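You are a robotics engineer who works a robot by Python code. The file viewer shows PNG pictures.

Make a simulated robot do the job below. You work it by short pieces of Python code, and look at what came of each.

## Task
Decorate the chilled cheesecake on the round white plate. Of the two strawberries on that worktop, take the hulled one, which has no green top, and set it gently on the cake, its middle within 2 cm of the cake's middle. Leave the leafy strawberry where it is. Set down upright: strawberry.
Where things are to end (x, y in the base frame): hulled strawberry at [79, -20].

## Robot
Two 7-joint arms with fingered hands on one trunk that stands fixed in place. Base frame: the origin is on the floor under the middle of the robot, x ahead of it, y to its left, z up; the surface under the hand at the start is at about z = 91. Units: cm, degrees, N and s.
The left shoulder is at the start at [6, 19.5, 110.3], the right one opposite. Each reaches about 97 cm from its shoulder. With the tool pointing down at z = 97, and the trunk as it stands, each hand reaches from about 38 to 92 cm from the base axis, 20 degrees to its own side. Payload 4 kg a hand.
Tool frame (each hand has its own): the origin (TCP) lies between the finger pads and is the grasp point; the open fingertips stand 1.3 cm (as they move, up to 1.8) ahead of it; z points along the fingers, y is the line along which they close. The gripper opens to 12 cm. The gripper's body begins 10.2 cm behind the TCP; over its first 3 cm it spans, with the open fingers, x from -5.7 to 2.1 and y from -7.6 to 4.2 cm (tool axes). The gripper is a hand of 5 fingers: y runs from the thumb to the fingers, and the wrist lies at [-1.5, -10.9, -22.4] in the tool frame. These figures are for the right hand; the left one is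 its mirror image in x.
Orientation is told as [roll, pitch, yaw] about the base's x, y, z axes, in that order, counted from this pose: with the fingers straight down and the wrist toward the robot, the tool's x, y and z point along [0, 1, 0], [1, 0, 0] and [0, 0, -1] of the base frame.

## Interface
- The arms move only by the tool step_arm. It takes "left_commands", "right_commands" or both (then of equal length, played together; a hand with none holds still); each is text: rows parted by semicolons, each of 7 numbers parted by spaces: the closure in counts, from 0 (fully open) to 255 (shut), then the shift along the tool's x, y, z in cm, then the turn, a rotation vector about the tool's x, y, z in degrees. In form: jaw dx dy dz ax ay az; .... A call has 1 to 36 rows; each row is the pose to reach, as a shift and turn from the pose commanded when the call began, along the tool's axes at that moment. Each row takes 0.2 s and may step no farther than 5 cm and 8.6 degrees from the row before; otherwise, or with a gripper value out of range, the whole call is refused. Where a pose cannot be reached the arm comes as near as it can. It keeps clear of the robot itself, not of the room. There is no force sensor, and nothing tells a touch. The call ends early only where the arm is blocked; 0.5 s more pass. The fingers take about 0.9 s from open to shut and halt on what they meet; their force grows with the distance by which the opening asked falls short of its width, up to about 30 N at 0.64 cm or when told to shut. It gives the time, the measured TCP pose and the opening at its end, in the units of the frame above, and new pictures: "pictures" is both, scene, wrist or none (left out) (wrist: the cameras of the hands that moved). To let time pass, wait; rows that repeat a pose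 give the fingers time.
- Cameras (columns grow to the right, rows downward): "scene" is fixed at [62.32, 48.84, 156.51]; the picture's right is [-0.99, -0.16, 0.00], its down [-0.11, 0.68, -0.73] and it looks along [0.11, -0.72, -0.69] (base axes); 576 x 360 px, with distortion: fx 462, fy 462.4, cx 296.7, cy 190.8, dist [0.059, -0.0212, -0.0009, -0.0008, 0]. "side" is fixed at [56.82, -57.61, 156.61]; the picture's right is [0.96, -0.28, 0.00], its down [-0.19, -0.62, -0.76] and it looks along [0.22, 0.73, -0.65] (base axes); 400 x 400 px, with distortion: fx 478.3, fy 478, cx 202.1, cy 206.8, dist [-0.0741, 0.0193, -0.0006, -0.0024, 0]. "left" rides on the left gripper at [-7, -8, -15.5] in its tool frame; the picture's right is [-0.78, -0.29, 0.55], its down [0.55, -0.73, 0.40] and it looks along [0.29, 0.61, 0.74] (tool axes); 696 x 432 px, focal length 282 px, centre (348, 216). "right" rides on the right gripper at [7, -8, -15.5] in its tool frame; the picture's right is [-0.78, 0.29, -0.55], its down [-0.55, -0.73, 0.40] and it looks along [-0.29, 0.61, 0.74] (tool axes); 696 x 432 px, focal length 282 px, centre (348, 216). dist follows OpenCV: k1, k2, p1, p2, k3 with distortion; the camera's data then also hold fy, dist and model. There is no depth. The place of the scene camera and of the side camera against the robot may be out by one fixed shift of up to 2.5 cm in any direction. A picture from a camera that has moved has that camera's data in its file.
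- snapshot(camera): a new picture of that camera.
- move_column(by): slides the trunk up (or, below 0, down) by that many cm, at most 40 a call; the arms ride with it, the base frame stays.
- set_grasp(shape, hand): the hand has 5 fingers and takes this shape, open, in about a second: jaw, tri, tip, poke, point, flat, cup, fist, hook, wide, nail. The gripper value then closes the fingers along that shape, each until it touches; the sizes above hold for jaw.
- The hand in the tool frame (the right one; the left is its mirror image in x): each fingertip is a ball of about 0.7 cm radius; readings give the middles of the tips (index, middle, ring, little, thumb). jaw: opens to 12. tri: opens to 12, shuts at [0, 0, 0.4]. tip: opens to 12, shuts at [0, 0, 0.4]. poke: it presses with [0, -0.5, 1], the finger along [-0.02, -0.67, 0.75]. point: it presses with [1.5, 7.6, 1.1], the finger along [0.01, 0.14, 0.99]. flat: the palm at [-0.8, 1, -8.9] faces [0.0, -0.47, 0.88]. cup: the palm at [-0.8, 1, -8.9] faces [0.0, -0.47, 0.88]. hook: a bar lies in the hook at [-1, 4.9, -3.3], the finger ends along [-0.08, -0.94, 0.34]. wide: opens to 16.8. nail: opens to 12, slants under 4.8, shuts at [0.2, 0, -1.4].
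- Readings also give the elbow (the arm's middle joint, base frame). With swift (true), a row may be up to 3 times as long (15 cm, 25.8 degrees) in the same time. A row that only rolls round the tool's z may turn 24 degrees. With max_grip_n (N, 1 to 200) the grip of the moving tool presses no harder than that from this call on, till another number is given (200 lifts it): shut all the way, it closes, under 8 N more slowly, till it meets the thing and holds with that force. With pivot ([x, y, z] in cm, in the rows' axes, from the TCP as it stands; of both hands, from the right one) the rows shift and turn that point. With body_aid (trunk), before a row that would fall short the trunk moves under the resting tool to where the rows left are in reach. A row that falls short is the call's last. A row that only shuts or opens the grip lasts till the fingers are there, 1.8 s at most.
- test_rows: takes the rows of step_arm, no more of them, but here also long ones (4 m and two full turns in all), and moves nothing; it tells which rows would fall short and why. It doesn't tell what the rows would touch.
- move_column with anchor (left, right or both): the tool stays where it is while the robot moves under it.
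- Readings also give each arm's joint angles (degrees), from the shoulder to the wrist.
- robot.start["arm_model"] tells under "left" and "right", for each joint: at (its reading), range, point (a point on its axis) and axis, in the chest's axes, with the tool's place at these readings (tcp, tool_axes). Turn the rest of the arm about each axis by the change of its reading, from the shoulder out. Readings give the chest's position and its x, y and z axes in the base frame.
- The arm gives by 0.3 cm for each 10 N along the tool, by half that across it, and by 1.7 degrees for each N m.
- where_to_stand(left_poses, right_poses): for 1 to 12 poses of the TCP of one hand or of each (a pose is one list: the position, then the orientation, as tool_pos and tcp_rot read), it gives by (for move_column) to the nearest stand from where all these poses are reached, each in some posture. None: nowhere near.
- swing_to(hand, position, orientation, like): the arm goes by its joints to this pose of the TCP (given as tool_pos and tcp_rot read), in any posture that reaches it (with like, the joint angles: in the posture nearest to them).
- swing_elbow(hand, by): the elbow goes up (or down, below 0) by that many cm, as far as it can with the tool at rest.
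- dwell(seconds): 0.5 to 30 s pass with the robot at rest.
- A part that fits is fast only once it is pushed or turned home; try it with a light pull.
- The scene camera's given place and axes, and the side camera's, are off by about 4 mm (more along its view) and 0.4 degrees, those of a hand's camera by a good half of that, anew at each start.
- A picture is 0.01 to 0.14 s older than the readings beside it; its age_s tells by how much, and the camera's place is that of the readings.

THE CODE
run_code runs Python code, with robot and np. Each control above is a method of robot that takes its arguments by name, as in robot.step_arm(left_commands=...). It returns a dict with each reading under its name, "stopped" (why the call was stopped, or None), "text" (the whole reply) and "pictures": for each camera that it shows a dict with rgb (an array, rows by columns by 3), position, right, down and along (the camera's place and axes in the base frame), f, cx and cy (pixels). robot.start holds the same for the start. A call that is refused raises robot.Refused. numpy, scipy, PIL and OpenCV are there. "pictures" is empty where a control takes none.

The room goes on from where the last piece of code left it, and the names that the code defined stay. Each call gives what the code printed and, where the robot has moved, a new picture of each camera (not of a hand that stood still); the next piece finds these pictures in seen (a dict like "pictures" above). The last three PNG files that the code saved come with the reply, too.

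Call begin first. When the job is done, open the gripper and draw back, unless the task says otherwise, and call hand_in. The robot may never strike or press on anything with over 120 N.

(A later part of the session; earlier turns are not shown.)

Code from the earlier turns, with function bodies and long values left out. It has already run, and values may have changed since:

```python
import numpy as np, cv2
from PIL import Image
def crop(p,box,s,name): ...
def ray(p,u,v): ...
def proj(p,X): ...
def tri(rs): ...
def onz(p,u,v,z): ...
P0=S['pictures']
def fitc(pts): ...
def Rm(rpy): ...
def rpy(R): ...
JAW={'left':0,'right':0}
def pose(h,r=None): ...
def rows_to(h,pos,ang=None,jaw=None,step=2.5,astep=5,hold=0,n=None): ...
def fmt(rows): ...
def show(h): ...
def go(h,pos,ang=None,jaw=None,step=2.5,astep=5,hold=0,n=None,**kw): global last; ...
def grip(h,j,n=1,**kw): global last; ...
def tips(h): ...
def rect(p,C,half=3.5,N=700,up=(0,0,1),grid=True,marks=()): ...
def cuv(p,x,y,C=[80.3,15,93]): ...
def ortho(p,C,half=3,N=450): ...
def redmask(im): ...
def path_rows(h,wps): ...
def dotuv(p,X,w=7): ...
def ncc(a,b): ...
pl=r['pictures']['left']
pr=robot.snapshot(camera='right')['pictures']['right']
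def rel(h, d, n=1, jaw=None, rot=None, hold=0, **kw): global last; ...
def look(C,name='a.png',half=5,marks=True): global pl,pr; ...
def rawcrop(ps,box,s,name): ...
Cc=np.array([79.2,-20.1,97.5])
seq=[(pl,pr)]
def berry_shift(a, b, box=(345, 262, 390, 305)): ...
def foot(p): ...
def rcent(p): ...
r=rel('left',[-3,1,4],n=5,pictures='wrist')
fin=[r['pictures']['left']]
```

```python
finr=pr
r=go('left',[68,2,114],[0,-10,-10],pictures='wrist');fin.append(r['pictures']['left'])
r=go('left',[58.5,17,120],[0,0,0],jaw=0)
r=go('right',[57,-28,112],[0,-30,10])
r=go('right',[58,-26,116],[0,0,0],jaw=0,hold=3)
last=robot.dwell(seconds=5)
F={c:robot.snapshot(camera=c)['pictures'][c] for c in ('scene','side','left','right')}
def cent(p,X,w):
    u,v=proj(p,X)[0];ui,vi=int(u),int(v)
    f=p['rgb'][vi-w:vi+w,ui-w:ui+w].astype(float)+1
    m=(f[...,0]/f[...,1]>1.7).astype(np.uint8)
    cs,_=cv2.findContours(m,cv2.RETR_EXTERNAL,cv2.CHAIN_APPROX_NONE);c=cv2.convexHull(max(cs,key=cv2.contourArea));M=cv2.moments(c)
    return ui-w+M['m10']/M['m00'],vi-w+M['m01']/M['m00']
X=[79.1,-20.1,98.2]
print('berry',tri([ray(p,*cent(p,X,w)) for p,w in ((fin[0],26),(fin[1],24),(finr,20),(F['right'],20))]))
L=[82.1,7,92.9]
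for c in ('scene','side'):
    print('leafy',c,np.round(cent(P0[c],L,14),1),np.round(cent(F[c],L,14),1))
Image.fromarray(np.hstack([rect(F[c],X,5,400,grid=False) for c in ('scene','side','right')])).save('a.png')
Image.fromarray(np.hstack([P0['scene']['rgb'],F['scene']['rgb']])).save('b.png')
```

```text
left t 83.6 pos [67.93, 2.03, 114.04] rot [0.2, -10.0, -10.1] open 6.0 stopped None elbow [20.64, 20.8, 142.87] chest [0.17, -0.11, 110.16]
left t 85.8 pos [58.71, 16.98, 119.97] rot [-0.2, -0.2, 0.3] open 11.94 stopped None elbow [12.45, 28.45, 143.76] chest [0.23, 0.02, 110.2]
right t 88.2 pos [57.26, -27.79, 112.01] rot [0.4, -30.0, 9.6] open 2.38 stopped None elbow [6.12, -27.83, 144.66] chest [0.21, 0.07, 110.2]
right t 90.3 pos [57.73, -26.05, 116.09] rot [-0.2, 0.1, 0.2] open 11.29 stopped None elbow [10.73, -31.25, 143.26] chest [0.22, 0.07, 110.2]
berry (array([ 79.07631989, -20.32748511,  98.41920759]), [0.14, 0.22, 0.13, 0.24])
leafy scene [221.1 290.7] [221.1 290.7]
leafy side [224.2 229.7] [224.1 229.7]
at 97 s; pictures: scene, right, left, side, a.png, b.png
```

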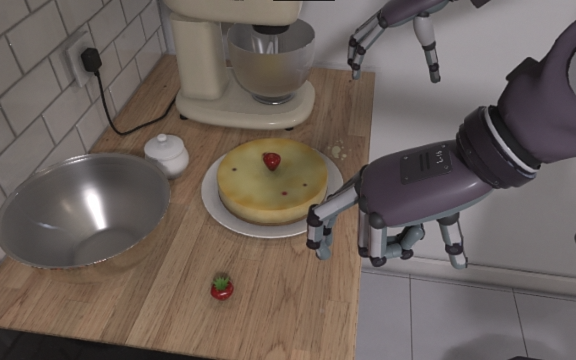

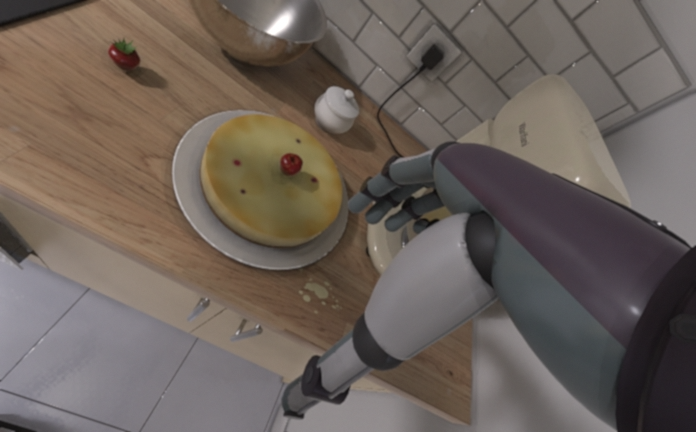

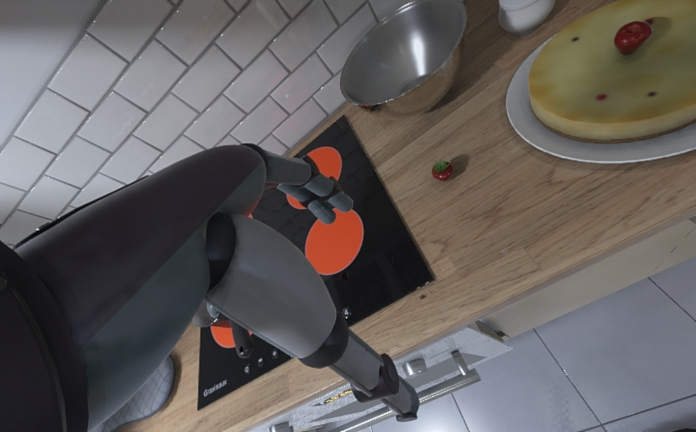

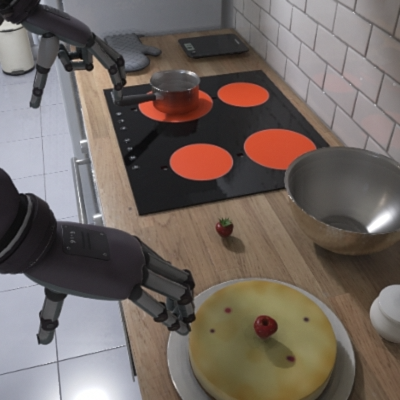

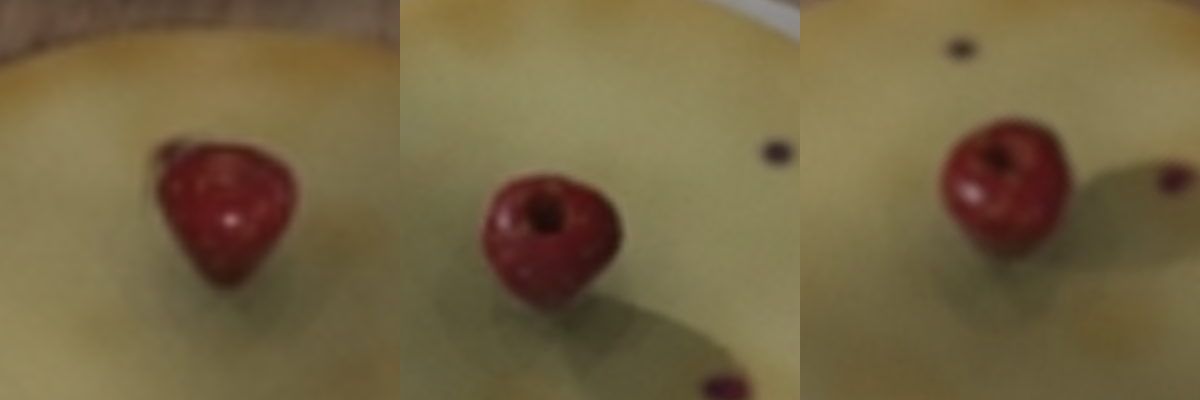

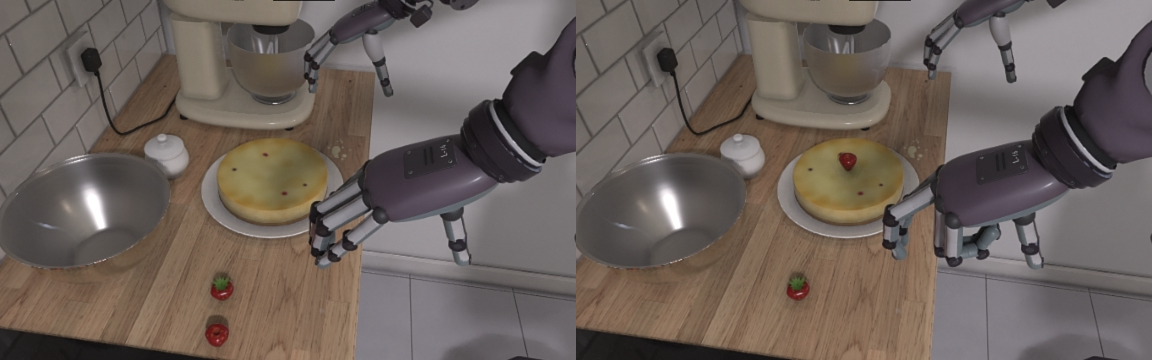

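Request:
hand_in()

```text
Handed in.
```

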